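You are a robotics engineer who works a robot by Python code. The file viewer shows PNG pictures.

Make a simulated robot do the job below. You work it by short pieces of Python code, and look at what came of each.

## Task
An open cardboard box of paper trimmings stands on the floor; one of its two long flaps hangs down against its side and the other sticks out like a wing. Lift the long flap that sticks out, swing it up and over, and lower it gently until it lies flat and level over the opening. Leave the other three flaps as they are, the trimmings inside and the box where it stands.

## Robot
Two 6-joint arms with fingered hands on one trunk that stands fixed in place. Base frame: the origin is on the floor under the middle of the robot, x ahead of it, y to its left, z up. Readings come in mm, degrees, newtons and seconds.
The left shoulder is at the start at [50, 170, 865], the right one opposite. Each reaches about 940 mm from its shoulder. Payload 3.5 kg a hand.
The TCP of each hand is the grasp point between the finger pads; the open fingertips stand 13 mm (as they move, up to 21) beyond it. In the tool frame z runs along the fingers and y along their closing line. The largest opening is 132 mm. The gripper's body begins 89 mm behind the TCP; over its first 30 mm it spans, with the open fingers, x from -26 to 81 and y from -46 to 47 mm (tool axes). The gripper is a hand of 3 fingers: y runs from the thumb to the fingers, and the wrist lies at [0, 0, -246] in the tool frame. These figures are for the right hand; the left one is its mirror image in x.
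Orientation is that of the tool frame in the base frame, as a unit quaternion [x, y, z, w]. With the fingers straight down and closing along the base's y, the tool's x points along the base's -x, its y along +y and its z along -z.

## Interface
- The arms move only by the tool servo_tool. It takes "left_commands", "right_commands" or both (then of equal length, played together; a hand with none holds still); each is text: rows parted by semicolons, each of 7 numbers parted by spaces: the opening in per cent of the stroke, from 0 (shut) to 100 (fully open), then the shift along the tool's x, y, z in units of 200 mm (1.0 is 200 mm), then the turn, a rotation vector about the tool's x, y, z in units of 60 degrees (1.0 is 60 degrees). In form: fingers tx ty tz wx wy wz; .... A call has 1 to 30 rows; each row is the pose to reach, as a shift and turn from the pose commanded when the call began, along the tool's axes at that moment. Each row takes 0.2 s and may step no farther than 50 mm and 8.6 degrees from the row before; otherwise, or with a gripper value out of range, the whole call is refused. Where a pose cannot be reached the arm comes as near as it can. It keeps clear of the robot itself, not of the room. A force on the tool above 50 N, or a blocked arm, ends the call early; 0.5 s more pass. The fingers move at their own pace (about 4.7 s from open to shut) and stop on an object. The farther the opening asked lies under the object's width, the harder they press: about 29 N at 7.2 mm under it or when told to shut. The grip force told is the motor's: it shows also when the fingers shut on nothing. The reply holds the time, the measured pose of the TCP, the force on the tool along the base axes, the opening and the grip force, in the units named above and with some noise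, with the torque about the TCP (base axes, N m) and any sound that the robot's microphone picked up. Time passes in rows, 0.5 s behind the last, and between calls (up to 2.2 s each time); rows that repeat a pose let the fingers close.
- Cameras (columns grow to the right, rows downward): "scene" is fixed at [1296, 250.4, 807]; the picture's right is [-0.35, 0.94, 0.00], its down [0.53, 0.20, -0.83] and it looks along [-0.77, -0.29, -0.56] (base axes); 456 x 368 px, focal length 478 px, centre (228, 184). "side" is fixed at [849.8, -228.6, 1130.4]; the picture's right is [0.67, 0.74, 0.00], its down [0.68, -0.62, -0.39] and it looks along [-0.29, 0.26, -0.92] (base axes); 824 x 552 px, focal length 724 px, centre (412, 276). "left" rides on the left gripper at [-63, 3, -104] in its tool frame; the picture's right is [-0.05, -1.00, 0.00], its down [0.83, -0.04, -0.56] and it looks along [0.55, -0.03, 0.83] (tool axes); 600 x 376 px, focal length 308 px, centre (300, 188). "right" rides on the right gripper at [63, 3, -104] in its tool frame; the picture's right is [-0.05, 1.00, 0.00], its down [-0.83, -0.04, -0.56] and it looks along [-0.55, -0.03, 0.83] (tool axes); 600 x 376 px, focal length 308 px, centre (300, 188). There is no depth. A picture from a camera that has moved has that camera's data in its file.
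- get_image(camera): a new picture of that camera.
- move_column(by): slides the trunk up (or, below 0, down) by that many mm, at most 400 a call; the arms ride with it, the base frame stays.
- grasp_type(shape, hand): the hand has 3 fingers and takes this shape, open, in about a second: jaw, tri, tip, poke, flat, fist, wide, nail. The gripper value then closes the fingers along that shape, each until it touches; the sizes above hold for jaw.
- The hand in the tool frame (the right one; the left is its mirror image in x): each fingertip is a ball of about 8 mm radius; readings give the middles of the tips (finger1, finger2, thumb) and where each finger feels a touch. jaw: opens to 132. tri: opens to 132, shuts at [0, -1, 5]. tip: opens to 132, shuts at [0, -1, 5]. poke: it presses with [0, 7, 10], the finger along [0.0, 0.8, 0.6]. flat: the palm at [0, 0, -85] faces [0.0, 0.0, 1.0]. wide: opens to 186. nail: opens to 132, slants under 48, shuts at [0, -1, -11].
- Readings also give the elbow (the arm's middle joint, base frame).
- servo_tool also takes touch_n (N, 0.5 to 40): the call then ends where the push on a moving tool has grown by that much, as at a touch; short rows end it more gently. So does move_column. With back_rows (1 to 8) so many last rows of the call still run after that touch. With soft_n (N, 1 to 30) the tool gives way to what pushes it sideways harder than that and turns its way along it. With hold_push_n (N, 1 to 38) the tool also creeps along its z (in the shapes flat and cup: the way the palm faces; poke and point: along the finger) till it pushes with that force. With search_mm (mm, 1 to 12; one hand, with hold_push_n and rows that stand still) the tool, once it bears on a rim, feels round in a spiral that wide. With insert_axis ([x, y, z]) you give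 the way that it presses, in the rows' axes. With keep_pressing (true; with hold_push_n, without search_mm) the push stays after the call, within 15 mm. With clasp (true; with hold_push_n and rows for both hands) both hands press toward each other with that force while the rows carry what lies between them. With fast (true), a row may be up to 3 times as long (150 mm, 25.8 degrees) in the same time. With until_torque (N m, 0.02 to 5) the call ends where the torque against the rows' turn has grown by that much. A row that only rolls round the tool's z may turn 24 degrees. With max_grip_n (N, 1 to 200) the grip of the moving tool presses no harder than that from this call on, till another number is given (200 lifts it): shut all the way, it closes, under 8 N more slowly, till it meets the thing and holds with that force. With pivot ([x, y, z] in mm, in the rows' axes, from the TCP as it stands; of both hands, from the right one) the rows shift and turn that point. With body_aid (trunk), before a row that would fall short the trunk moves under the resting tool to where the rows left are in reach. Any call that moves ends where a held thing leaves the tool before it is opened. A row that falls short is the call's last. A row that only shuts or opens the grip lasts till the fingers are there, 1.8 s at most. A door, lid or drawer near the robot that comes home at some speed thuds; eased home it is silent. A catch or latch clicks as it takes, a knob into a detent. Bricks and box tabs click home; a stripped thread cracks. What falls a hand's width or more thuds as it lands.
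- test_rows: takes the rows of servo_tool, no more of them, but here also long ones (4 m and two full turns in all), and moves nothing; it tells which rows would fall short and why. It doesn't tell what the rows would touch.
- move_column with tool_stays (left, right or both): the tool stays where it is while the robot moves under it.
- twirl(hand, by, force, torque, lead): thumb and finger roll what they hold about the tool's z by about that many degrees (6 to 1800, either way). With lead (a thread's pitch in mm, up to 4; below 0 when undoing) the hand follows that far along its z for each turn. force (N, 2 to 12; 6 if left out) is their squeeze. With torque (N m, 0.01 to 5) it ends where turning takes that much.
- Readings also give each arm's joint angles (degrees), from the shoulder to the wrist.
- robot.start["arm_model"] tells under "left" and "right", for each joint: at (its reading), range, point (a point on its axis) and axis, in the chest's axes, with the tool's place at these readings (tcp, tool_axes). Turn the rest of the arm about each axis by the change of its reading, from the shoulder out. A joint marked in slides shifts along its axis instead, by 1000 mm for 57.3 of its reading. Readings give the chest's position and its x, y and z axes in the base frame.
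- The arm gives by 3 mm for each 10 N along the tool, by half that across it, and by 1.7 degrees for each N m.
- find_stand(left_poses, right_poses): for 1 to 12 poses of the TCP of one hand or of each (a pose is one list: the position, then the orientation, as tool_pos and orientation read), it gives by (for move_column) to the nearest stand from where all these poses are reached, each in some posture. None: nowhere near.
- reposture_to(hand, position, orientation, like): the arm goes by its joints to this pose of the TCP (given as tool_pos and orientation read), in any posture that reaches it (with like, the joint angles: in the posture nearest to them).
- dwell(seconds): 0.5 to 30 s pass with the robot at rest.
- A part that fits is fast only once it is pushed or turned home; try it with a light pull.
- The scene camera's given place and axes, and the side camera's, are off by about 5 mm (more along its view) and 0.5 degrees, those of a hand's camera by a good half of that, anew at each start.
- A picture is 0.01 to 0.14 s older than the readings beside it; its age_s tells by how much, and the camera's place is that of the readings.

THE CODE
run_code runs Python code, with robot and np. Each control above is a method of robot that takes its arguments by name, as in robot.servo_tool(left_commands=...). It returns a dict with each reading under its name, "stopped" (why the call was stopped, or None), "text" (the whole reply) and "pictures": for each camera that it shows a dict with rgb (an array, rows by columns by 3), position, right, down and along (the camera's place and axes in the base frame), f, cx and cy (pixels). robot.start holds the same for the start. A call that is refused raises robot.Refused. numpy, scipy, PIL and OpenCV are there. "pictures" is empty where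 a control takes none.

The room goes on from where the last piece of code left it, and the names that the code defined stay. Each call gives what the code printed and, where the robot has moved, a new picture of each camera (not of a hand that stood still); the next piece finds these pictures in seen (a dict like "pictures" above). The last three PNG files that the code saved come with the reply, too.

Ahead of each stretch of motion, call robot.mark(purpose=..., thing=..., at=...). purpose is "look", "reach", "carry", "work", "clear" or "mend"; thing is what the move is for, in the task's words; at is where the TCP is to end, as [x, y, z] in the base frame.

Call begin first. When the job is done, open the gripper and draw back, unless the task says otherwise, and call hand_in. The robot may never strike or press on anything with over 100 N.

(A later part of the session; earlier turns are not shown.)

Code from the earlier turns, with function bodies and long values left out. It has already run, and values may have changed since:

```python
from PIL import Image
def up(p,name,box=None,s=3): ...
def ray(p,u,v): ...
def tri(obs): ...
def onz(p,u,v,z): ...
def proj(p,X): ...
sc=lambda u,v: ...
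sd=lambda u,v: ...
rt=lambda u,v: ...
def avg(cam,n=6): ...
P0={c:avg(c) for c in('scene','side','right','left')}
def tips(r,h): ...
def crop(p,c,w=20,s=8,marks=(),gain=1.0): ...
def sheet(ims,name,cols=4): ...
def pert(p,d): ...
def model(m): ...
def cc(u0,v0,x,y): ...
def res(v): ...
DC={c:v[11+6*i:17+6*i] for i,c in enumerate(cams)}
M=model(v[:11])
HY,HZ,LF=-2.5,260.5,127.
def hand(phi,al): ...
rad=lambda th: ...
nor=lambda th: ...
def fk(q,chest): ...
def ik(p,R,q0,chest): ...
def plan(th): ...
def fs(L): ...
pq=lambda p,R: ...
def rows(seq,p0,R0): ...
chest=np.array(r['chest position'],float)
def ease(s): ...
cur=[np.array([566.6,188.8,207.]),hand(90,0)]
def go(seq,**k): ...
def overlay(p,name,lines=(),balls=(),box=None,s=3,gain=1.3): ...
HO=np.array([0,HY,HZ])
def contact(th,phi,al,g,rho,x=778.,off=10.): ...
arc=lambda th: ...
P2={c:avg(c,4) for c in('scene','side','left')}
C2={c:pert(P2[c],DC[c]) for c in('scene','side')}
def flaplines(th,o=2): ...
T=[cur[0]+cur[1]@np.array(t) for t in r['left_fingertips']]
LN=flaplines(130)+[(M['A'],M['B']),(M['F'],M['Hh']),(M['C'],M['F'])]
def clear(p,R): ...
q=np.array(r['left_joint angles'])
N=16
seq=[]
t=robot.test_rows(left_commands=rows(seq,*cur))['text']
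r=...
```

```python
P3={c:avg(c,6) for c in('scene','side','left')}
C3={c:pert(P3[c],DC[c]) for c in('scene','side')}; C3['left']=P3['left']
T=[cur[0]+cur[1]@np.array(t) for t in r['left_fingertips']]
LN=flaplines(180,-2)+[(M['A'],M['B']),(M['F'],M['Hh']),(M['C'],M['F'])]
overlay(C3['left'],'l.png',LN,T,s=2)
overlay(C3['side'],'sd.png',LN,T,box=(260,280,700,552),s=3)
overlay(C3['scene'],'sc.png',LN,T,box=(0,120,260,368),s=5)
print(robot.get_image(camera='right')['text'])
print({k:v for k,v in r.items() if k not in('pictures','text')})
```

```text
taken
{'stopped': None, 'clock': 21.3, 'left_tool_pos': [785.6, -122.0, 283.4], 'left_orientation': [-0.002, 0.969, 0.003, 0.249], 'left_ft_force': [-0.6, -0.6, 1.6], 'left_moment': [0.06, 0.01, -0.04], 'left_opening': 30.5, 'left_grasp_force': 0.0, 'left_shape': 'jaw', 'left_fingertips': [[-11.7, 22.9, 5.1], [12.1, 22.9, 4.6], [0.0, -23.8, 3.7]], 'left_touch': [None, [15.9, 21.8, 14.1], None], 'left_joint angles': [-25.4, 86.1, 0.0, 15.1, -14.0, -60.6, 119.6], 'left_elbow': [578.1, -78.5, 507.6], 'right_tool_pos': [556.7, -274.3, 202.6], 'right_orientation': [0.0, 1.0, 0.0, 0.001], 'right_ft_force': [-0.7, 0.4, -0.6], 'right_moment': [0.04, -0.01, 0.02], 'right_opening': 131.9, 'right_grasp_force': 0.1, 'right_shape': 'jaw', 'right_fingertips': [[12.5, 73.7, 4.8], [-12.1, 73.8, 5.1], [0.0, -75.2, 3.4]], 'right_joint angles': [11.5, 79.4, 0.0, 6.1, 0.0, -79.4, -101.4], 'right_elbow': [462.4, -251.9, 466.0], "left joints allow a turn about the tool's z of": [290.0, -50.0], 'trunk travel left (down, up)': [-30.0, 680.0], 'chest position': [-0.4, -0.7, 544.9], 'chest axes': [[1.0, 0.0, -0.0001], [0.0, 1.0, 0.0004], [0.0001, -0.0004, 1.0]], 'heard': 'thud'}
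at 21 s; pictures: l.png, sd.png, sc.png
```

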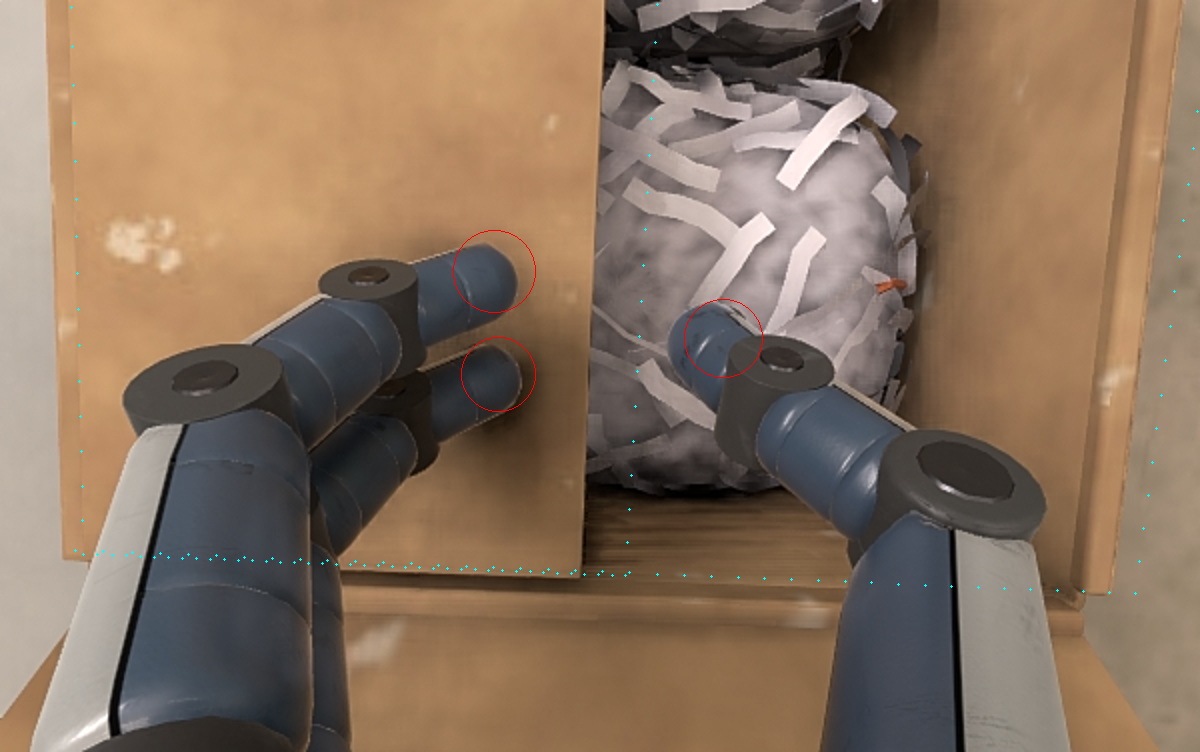

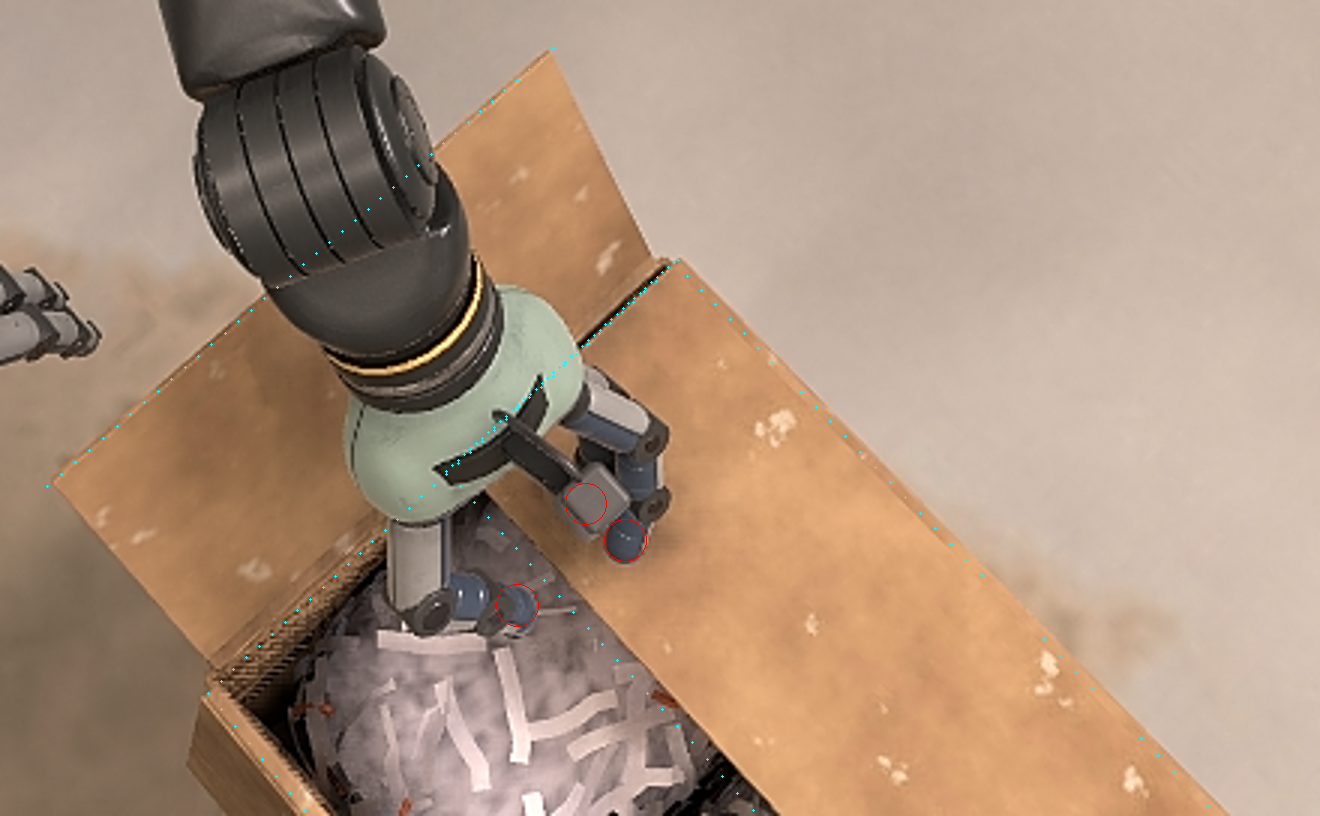

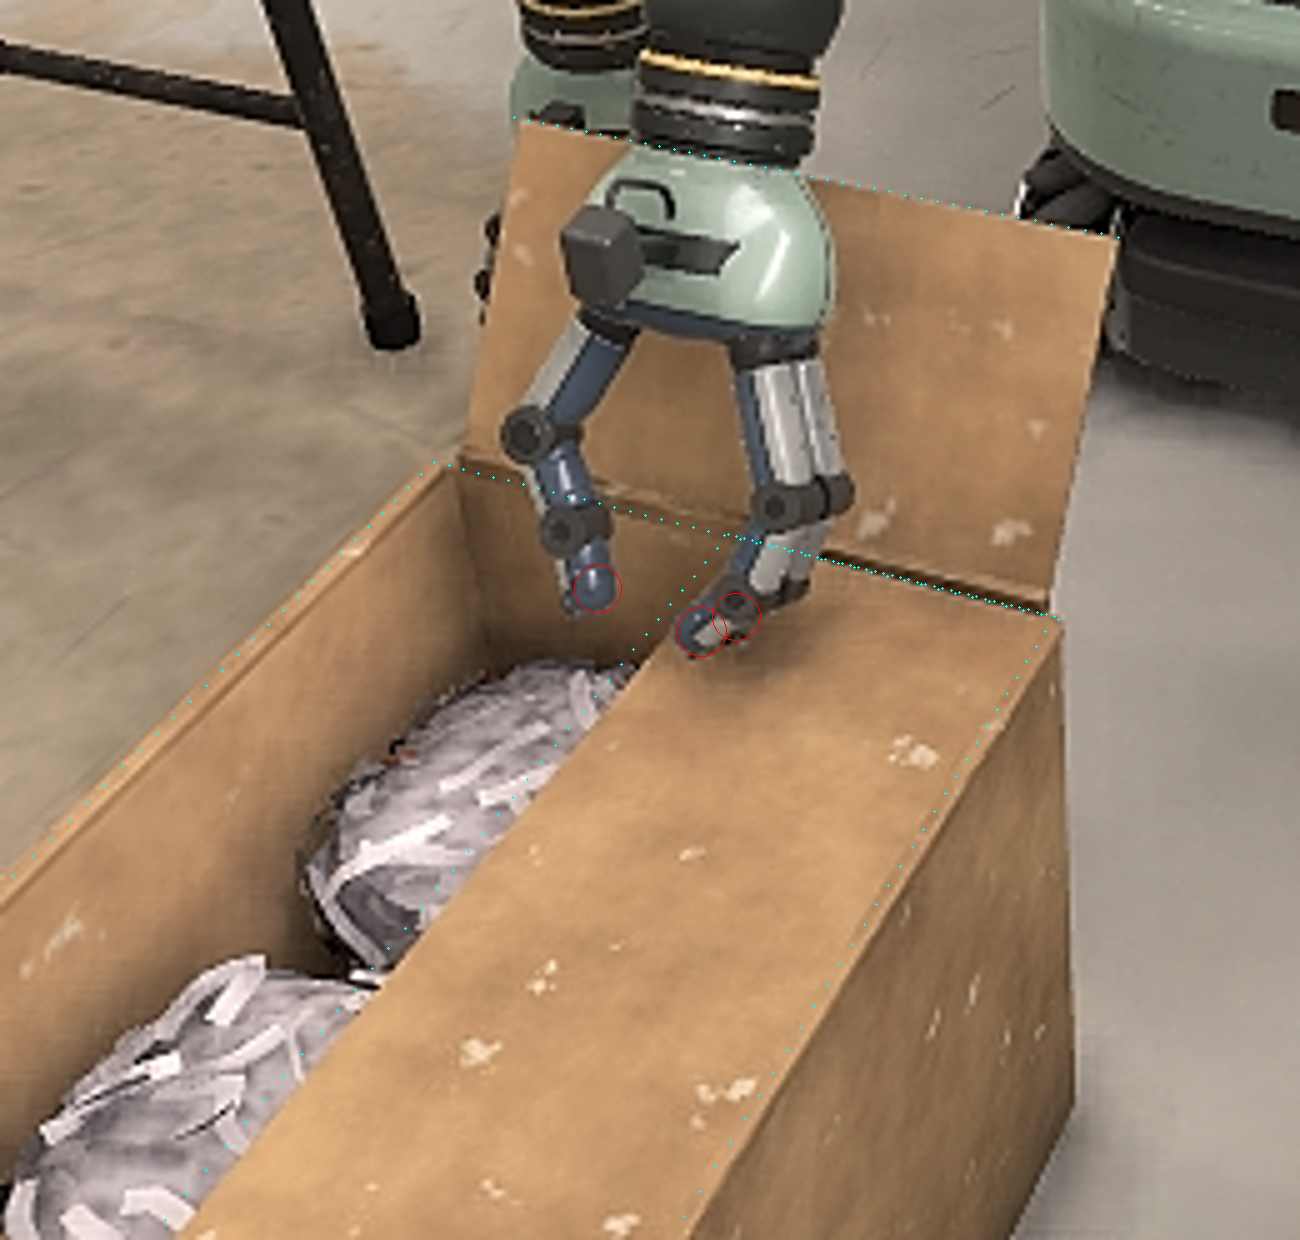

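```python
p0,R0=cur[0].copy(),cur[1].copy()
seq=[(g,p0+[0,0.15*dz,dz],R0) for g,dz in((31,1.5),(31,5),(31,11),(36,19),(42,28),(48,37))]
robot.mark(purpose='clear',thing='the long flap that sticks out',at=[float(x) for x in seq[-1][1].round()])
r=go(seq)
P4={c:avg(c,6) for c in('scene','side','left')}
ims=[]
for c,box in(('scene',(0,130,260,368)),('side',(440,314,700,552))):
    for Q in(P3,P4): ims.append(Image.fromarray(np.clip(Q[c]['rgb']*1.3,0,255).astype(np.uint8)).crop(box).resize((520,476),Image.BICUBIC))
    ims.append(Image.fromarray(np.clip(128+3*(P4[c]['rgb']-P3[c]['rgb']),0,255).astype(np.uint8)).crop(box).resize((520,476),Image.BICUBIC))
sheet(ims,'diff.png',3)
overlay(P4['left'],'l.png',LN,s=2)
```

```text
stopped: None
clock: 23.0
left_tool_pos: [786.0, -116.6, 319.1]
left_orientation: [-0.002, 0.969, 0.002, 0.248]
left_ft_force: [-0.4, 0.4, -0.5]
left_moment: [-0.01, 0.0, 0.0]
left_opening: 47.2
left_grasp_force: 0.1
left_shape: jaw
left_fingertips: [[-11.6, 31.6, 5.1], [12.1, 31.9, 4.8], [0.2, -32.0, 4.8]]
left_joint angles: [-25.0, 89.2, 0.0, 15.0, -13.4, -63.5, 118.4]
left_elbow: [575.4, -76.7, 535.9]
left joints allow a turn about the tool's z of: [290.0, -50.0]
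trunk travel left (down, up): [-30.0, 680.0]
chest position: [-0.3, -0.7, 544.8]
chest axes: [[1.0, 0.0, -0.0003], [0.0, 1.0, 0.0004], [0.0003, -0.0004, 1.0]]
aim [ 786.  -116.3  318.8] rot err [ 0.2 -0.2  0.3]
at 23 s; pictures: scene, left, side, diff.png, l.png
```

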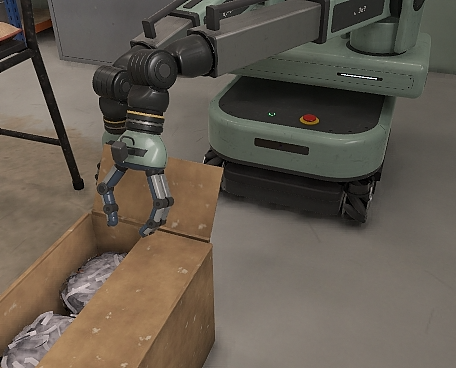

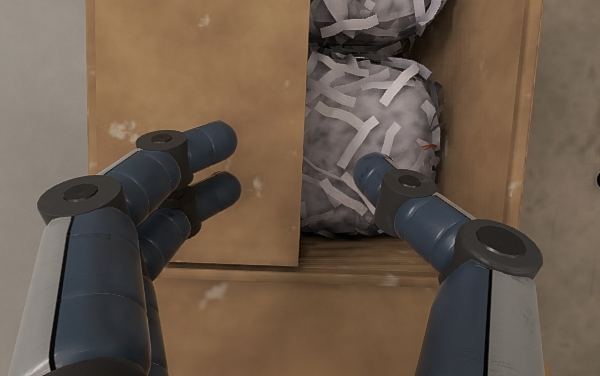

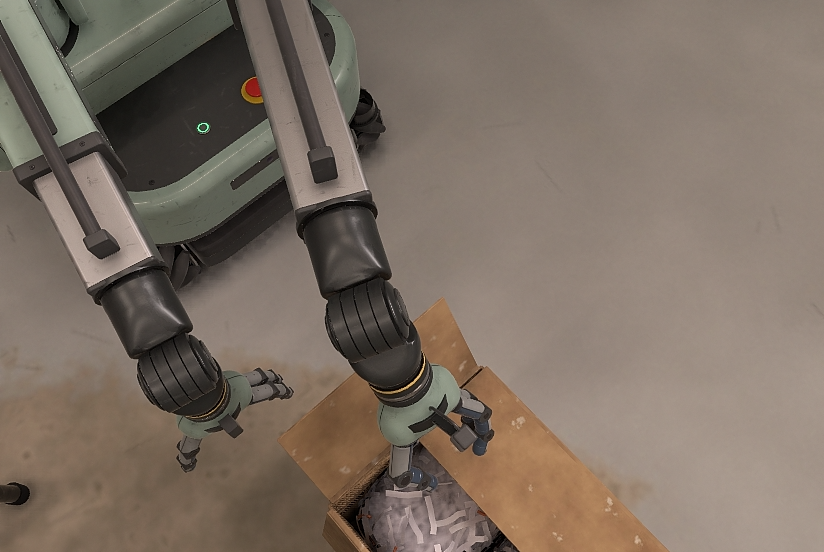

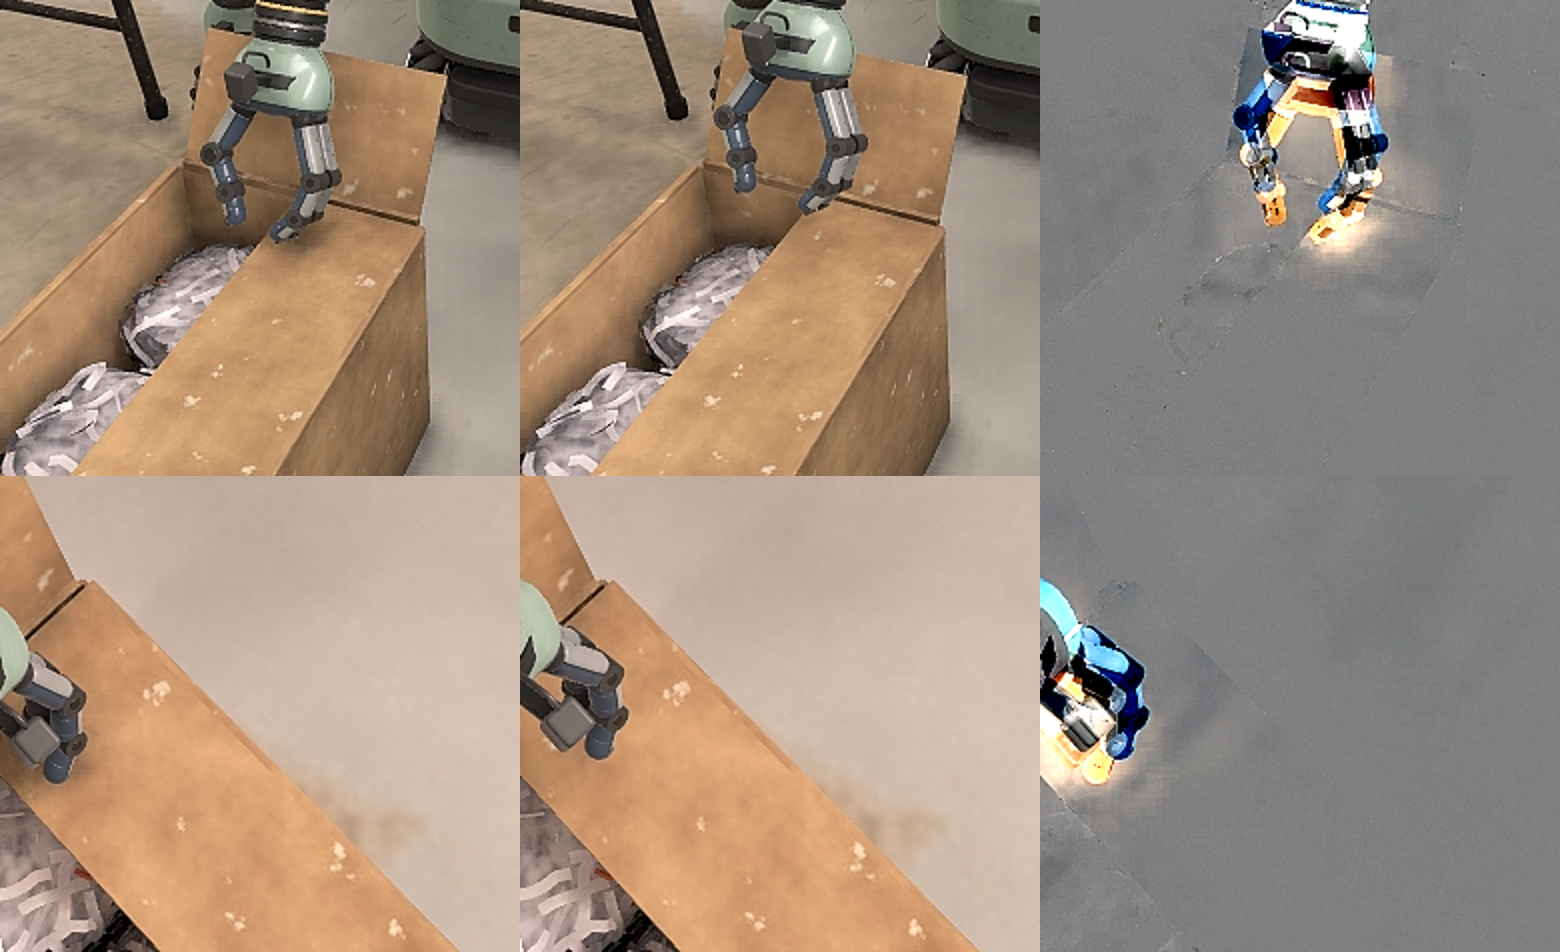

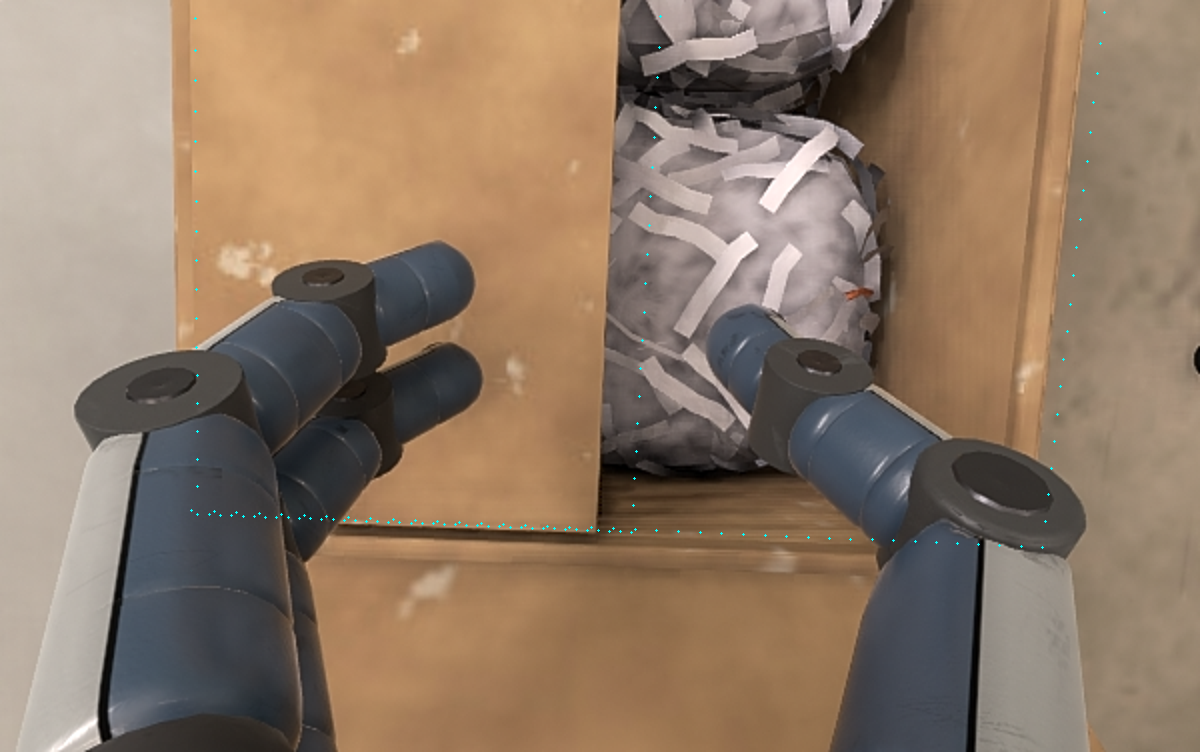

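```python
p0,R0=cur[0].copy(),cur[1].copy(); pe=np.array([775,0,490.]); c=p0+[0,15,100]
N=15; seq=[]
for i in range(1,N+1):
    s=ease(i/N); seq.append((48+84*i/N,(1-s)**2*p0+2*s*(1-s)*c+s*s*pe,R0))
t=robot.test_rows(left_commands=rows(seq,*cur))['text'];print(t)
if t.startswith('every'):
    robot.mark(purpose='clear',thing='the long flap that sticks out',at=[775,0,490])
    r=go(seq)
P5={c:avg(c,6) for c in('scene','side','left')}
ims=[]
for c,box in(('scene',(0,130,260,368)),('side',(260,280,557,552))):
    for Q in(P0,P5): ims.append(Image.fromarray(np.clip(Q[c]['rgb']*1.3,0,255).astype(np.uint8)).crop(box).resize((520,476),Image.BICUBIC))
    ims.append(Image.fromarray(np.clip(128+3*(P5[c]['rgb']-P0[c]['rgb']),0,255).astype(np.uint8)).crop(box).resize((520,476),Image.BICUBIC))
sheet(ims,'diff.png',3)
overlay(pert(P5['scene'],DC['scene']),'sc.png',[(M['C'],M['F'])],box=(80,190,230,270),s=9)
```

```text
every row is in reach
left fingertips at the last pose, as now bent (base frame): [[787.0, 32.0, 492.0], [766.0, 32.0, 480.0], [776.0, -33.0, 487.0]]
stopped: None
clock: 26.4
left_tool_pos: [774.6, 0.2, 490.6]
left_orientation: [-0.001, 0.969, 0.001, 0.246]
left_ft_force: [-0.6, -0.4, -0.3]
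left_moment: [0.02, -0.01, 0.03]
left_opening: 132.2
left_grasp_force: 0.0
left_shape: jaw
left_fingertips: [[-11.7, 73.8, 6.4], [12.0, 74.2, 4.3], [0.0, -75.1, 3.8]]
left_joint angles: [-15.7, 104.4, 0.0, 13.2, -7.6, -76.9, 105.6]
left_elbow: [565.8, 28.1, 685.1]
left joints allow a turn about the tool's z of: [270.0, -60.0]
trunk travel left (down, up): [-30.0, 680.0]
chest position: [-0.4, -0.7, 544.8]
chest axes: [[1.0, 0.0, -0.0003], [0.0, 1.0, 0.0003], [0.0003, -0.0003, 1.0]]
aim [775.   0. 490.] rot err [0.1 0.  0.1]
at 26 s; pictures: scene, left, side, diff.png, sc.png
```

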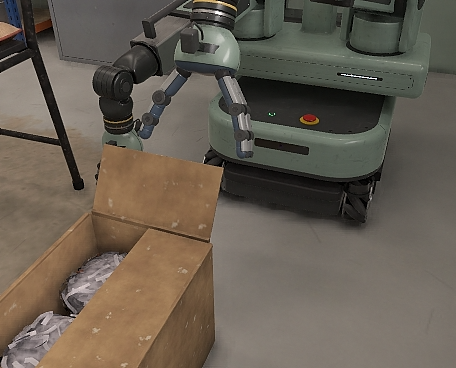

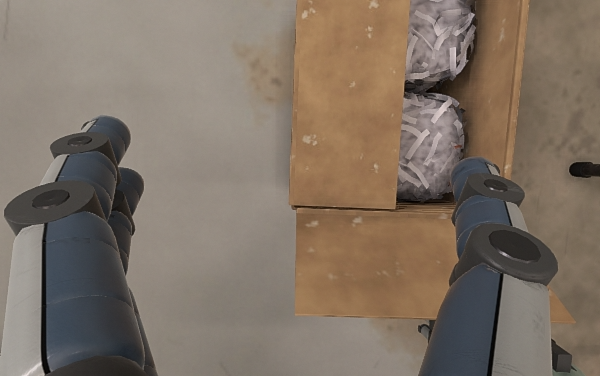

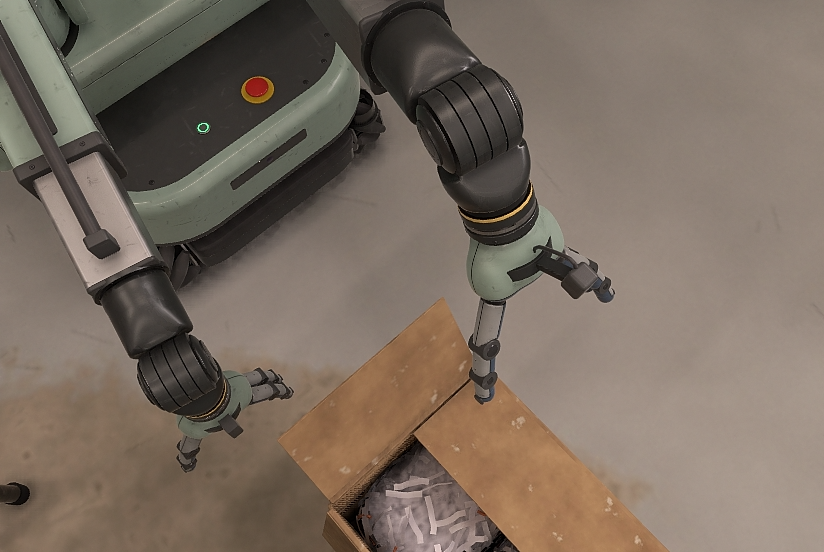

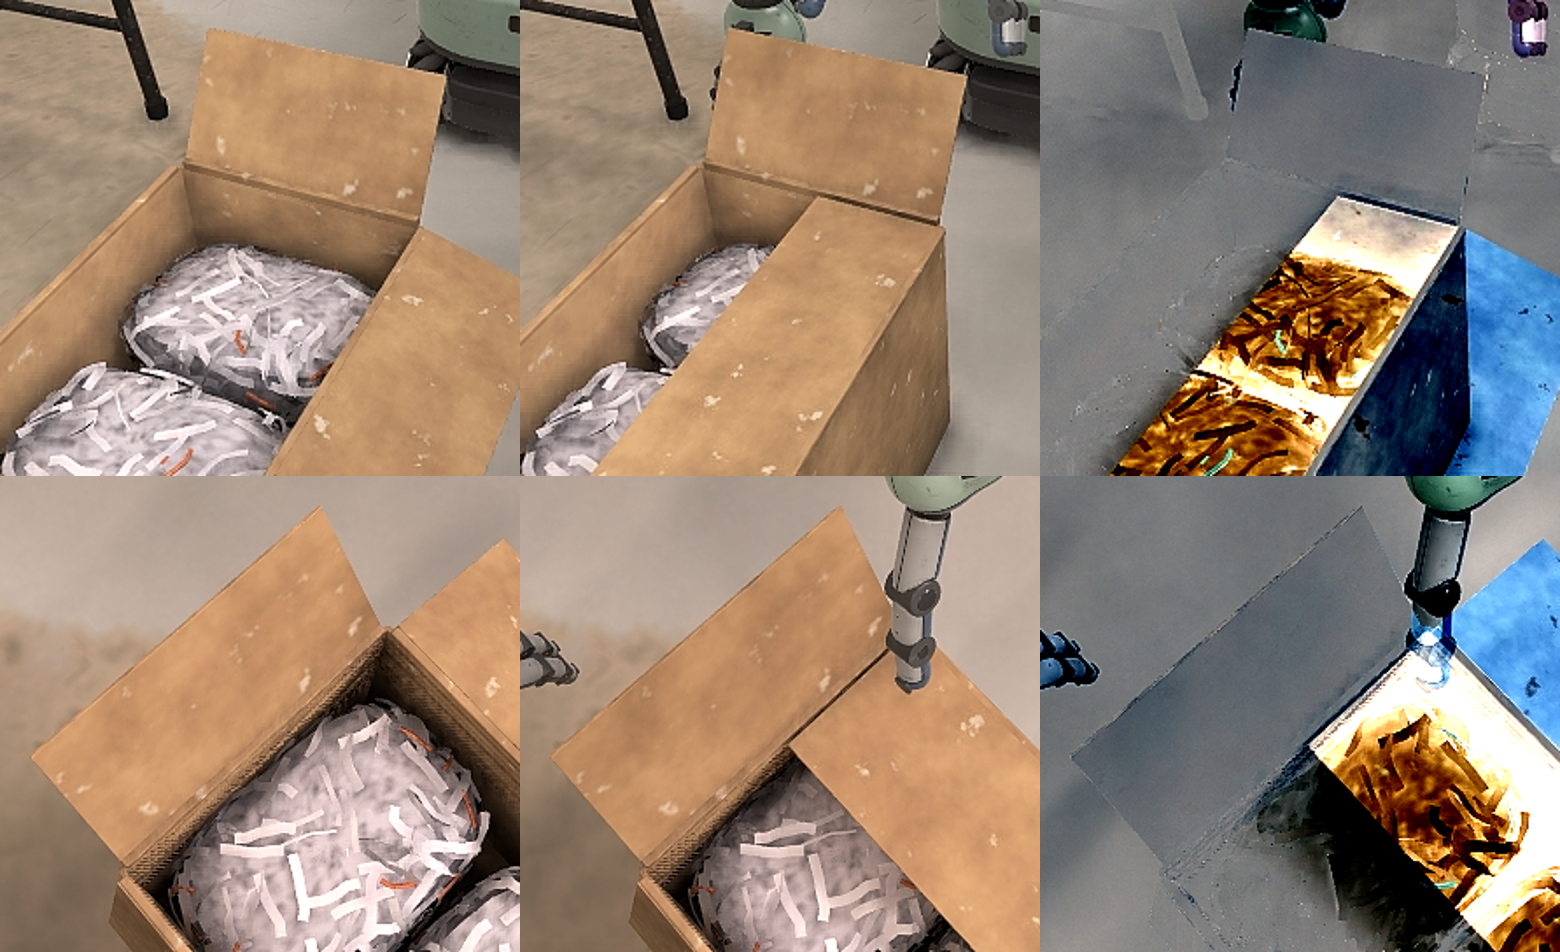

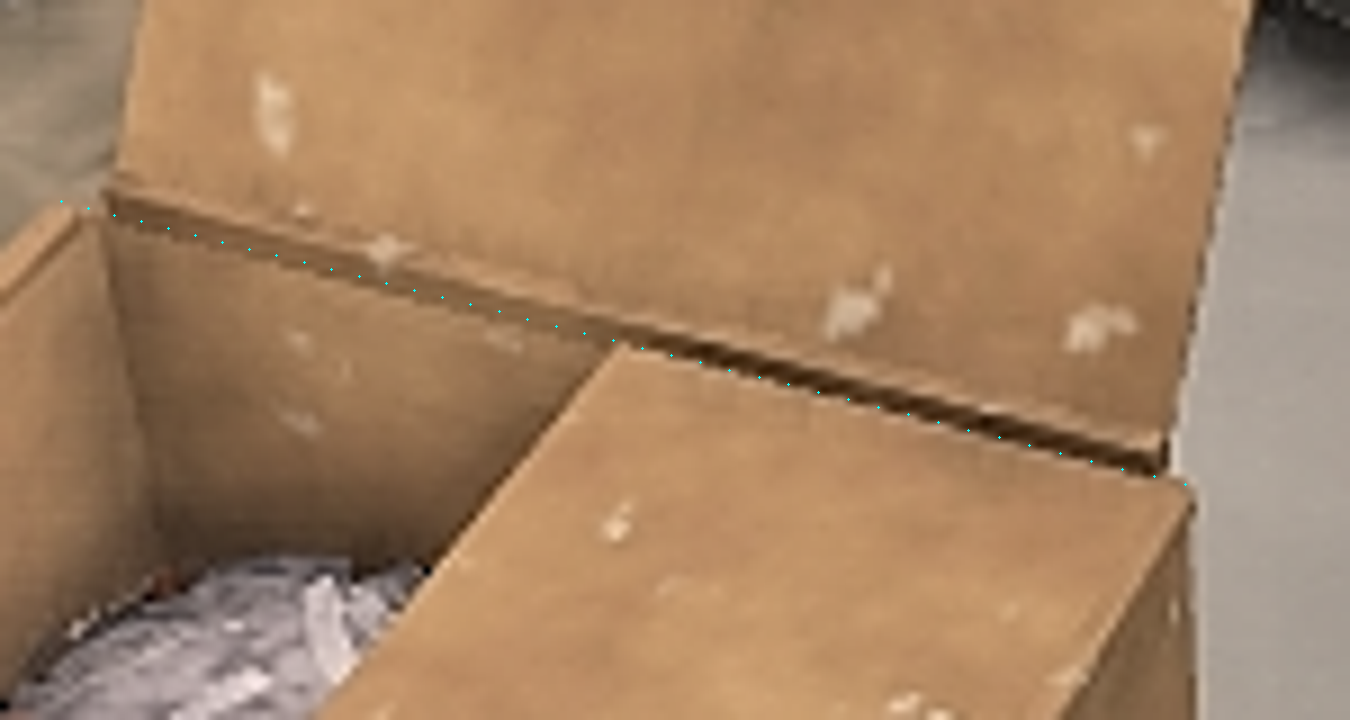

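Request:
hand_in()

```text
Handed in.
```

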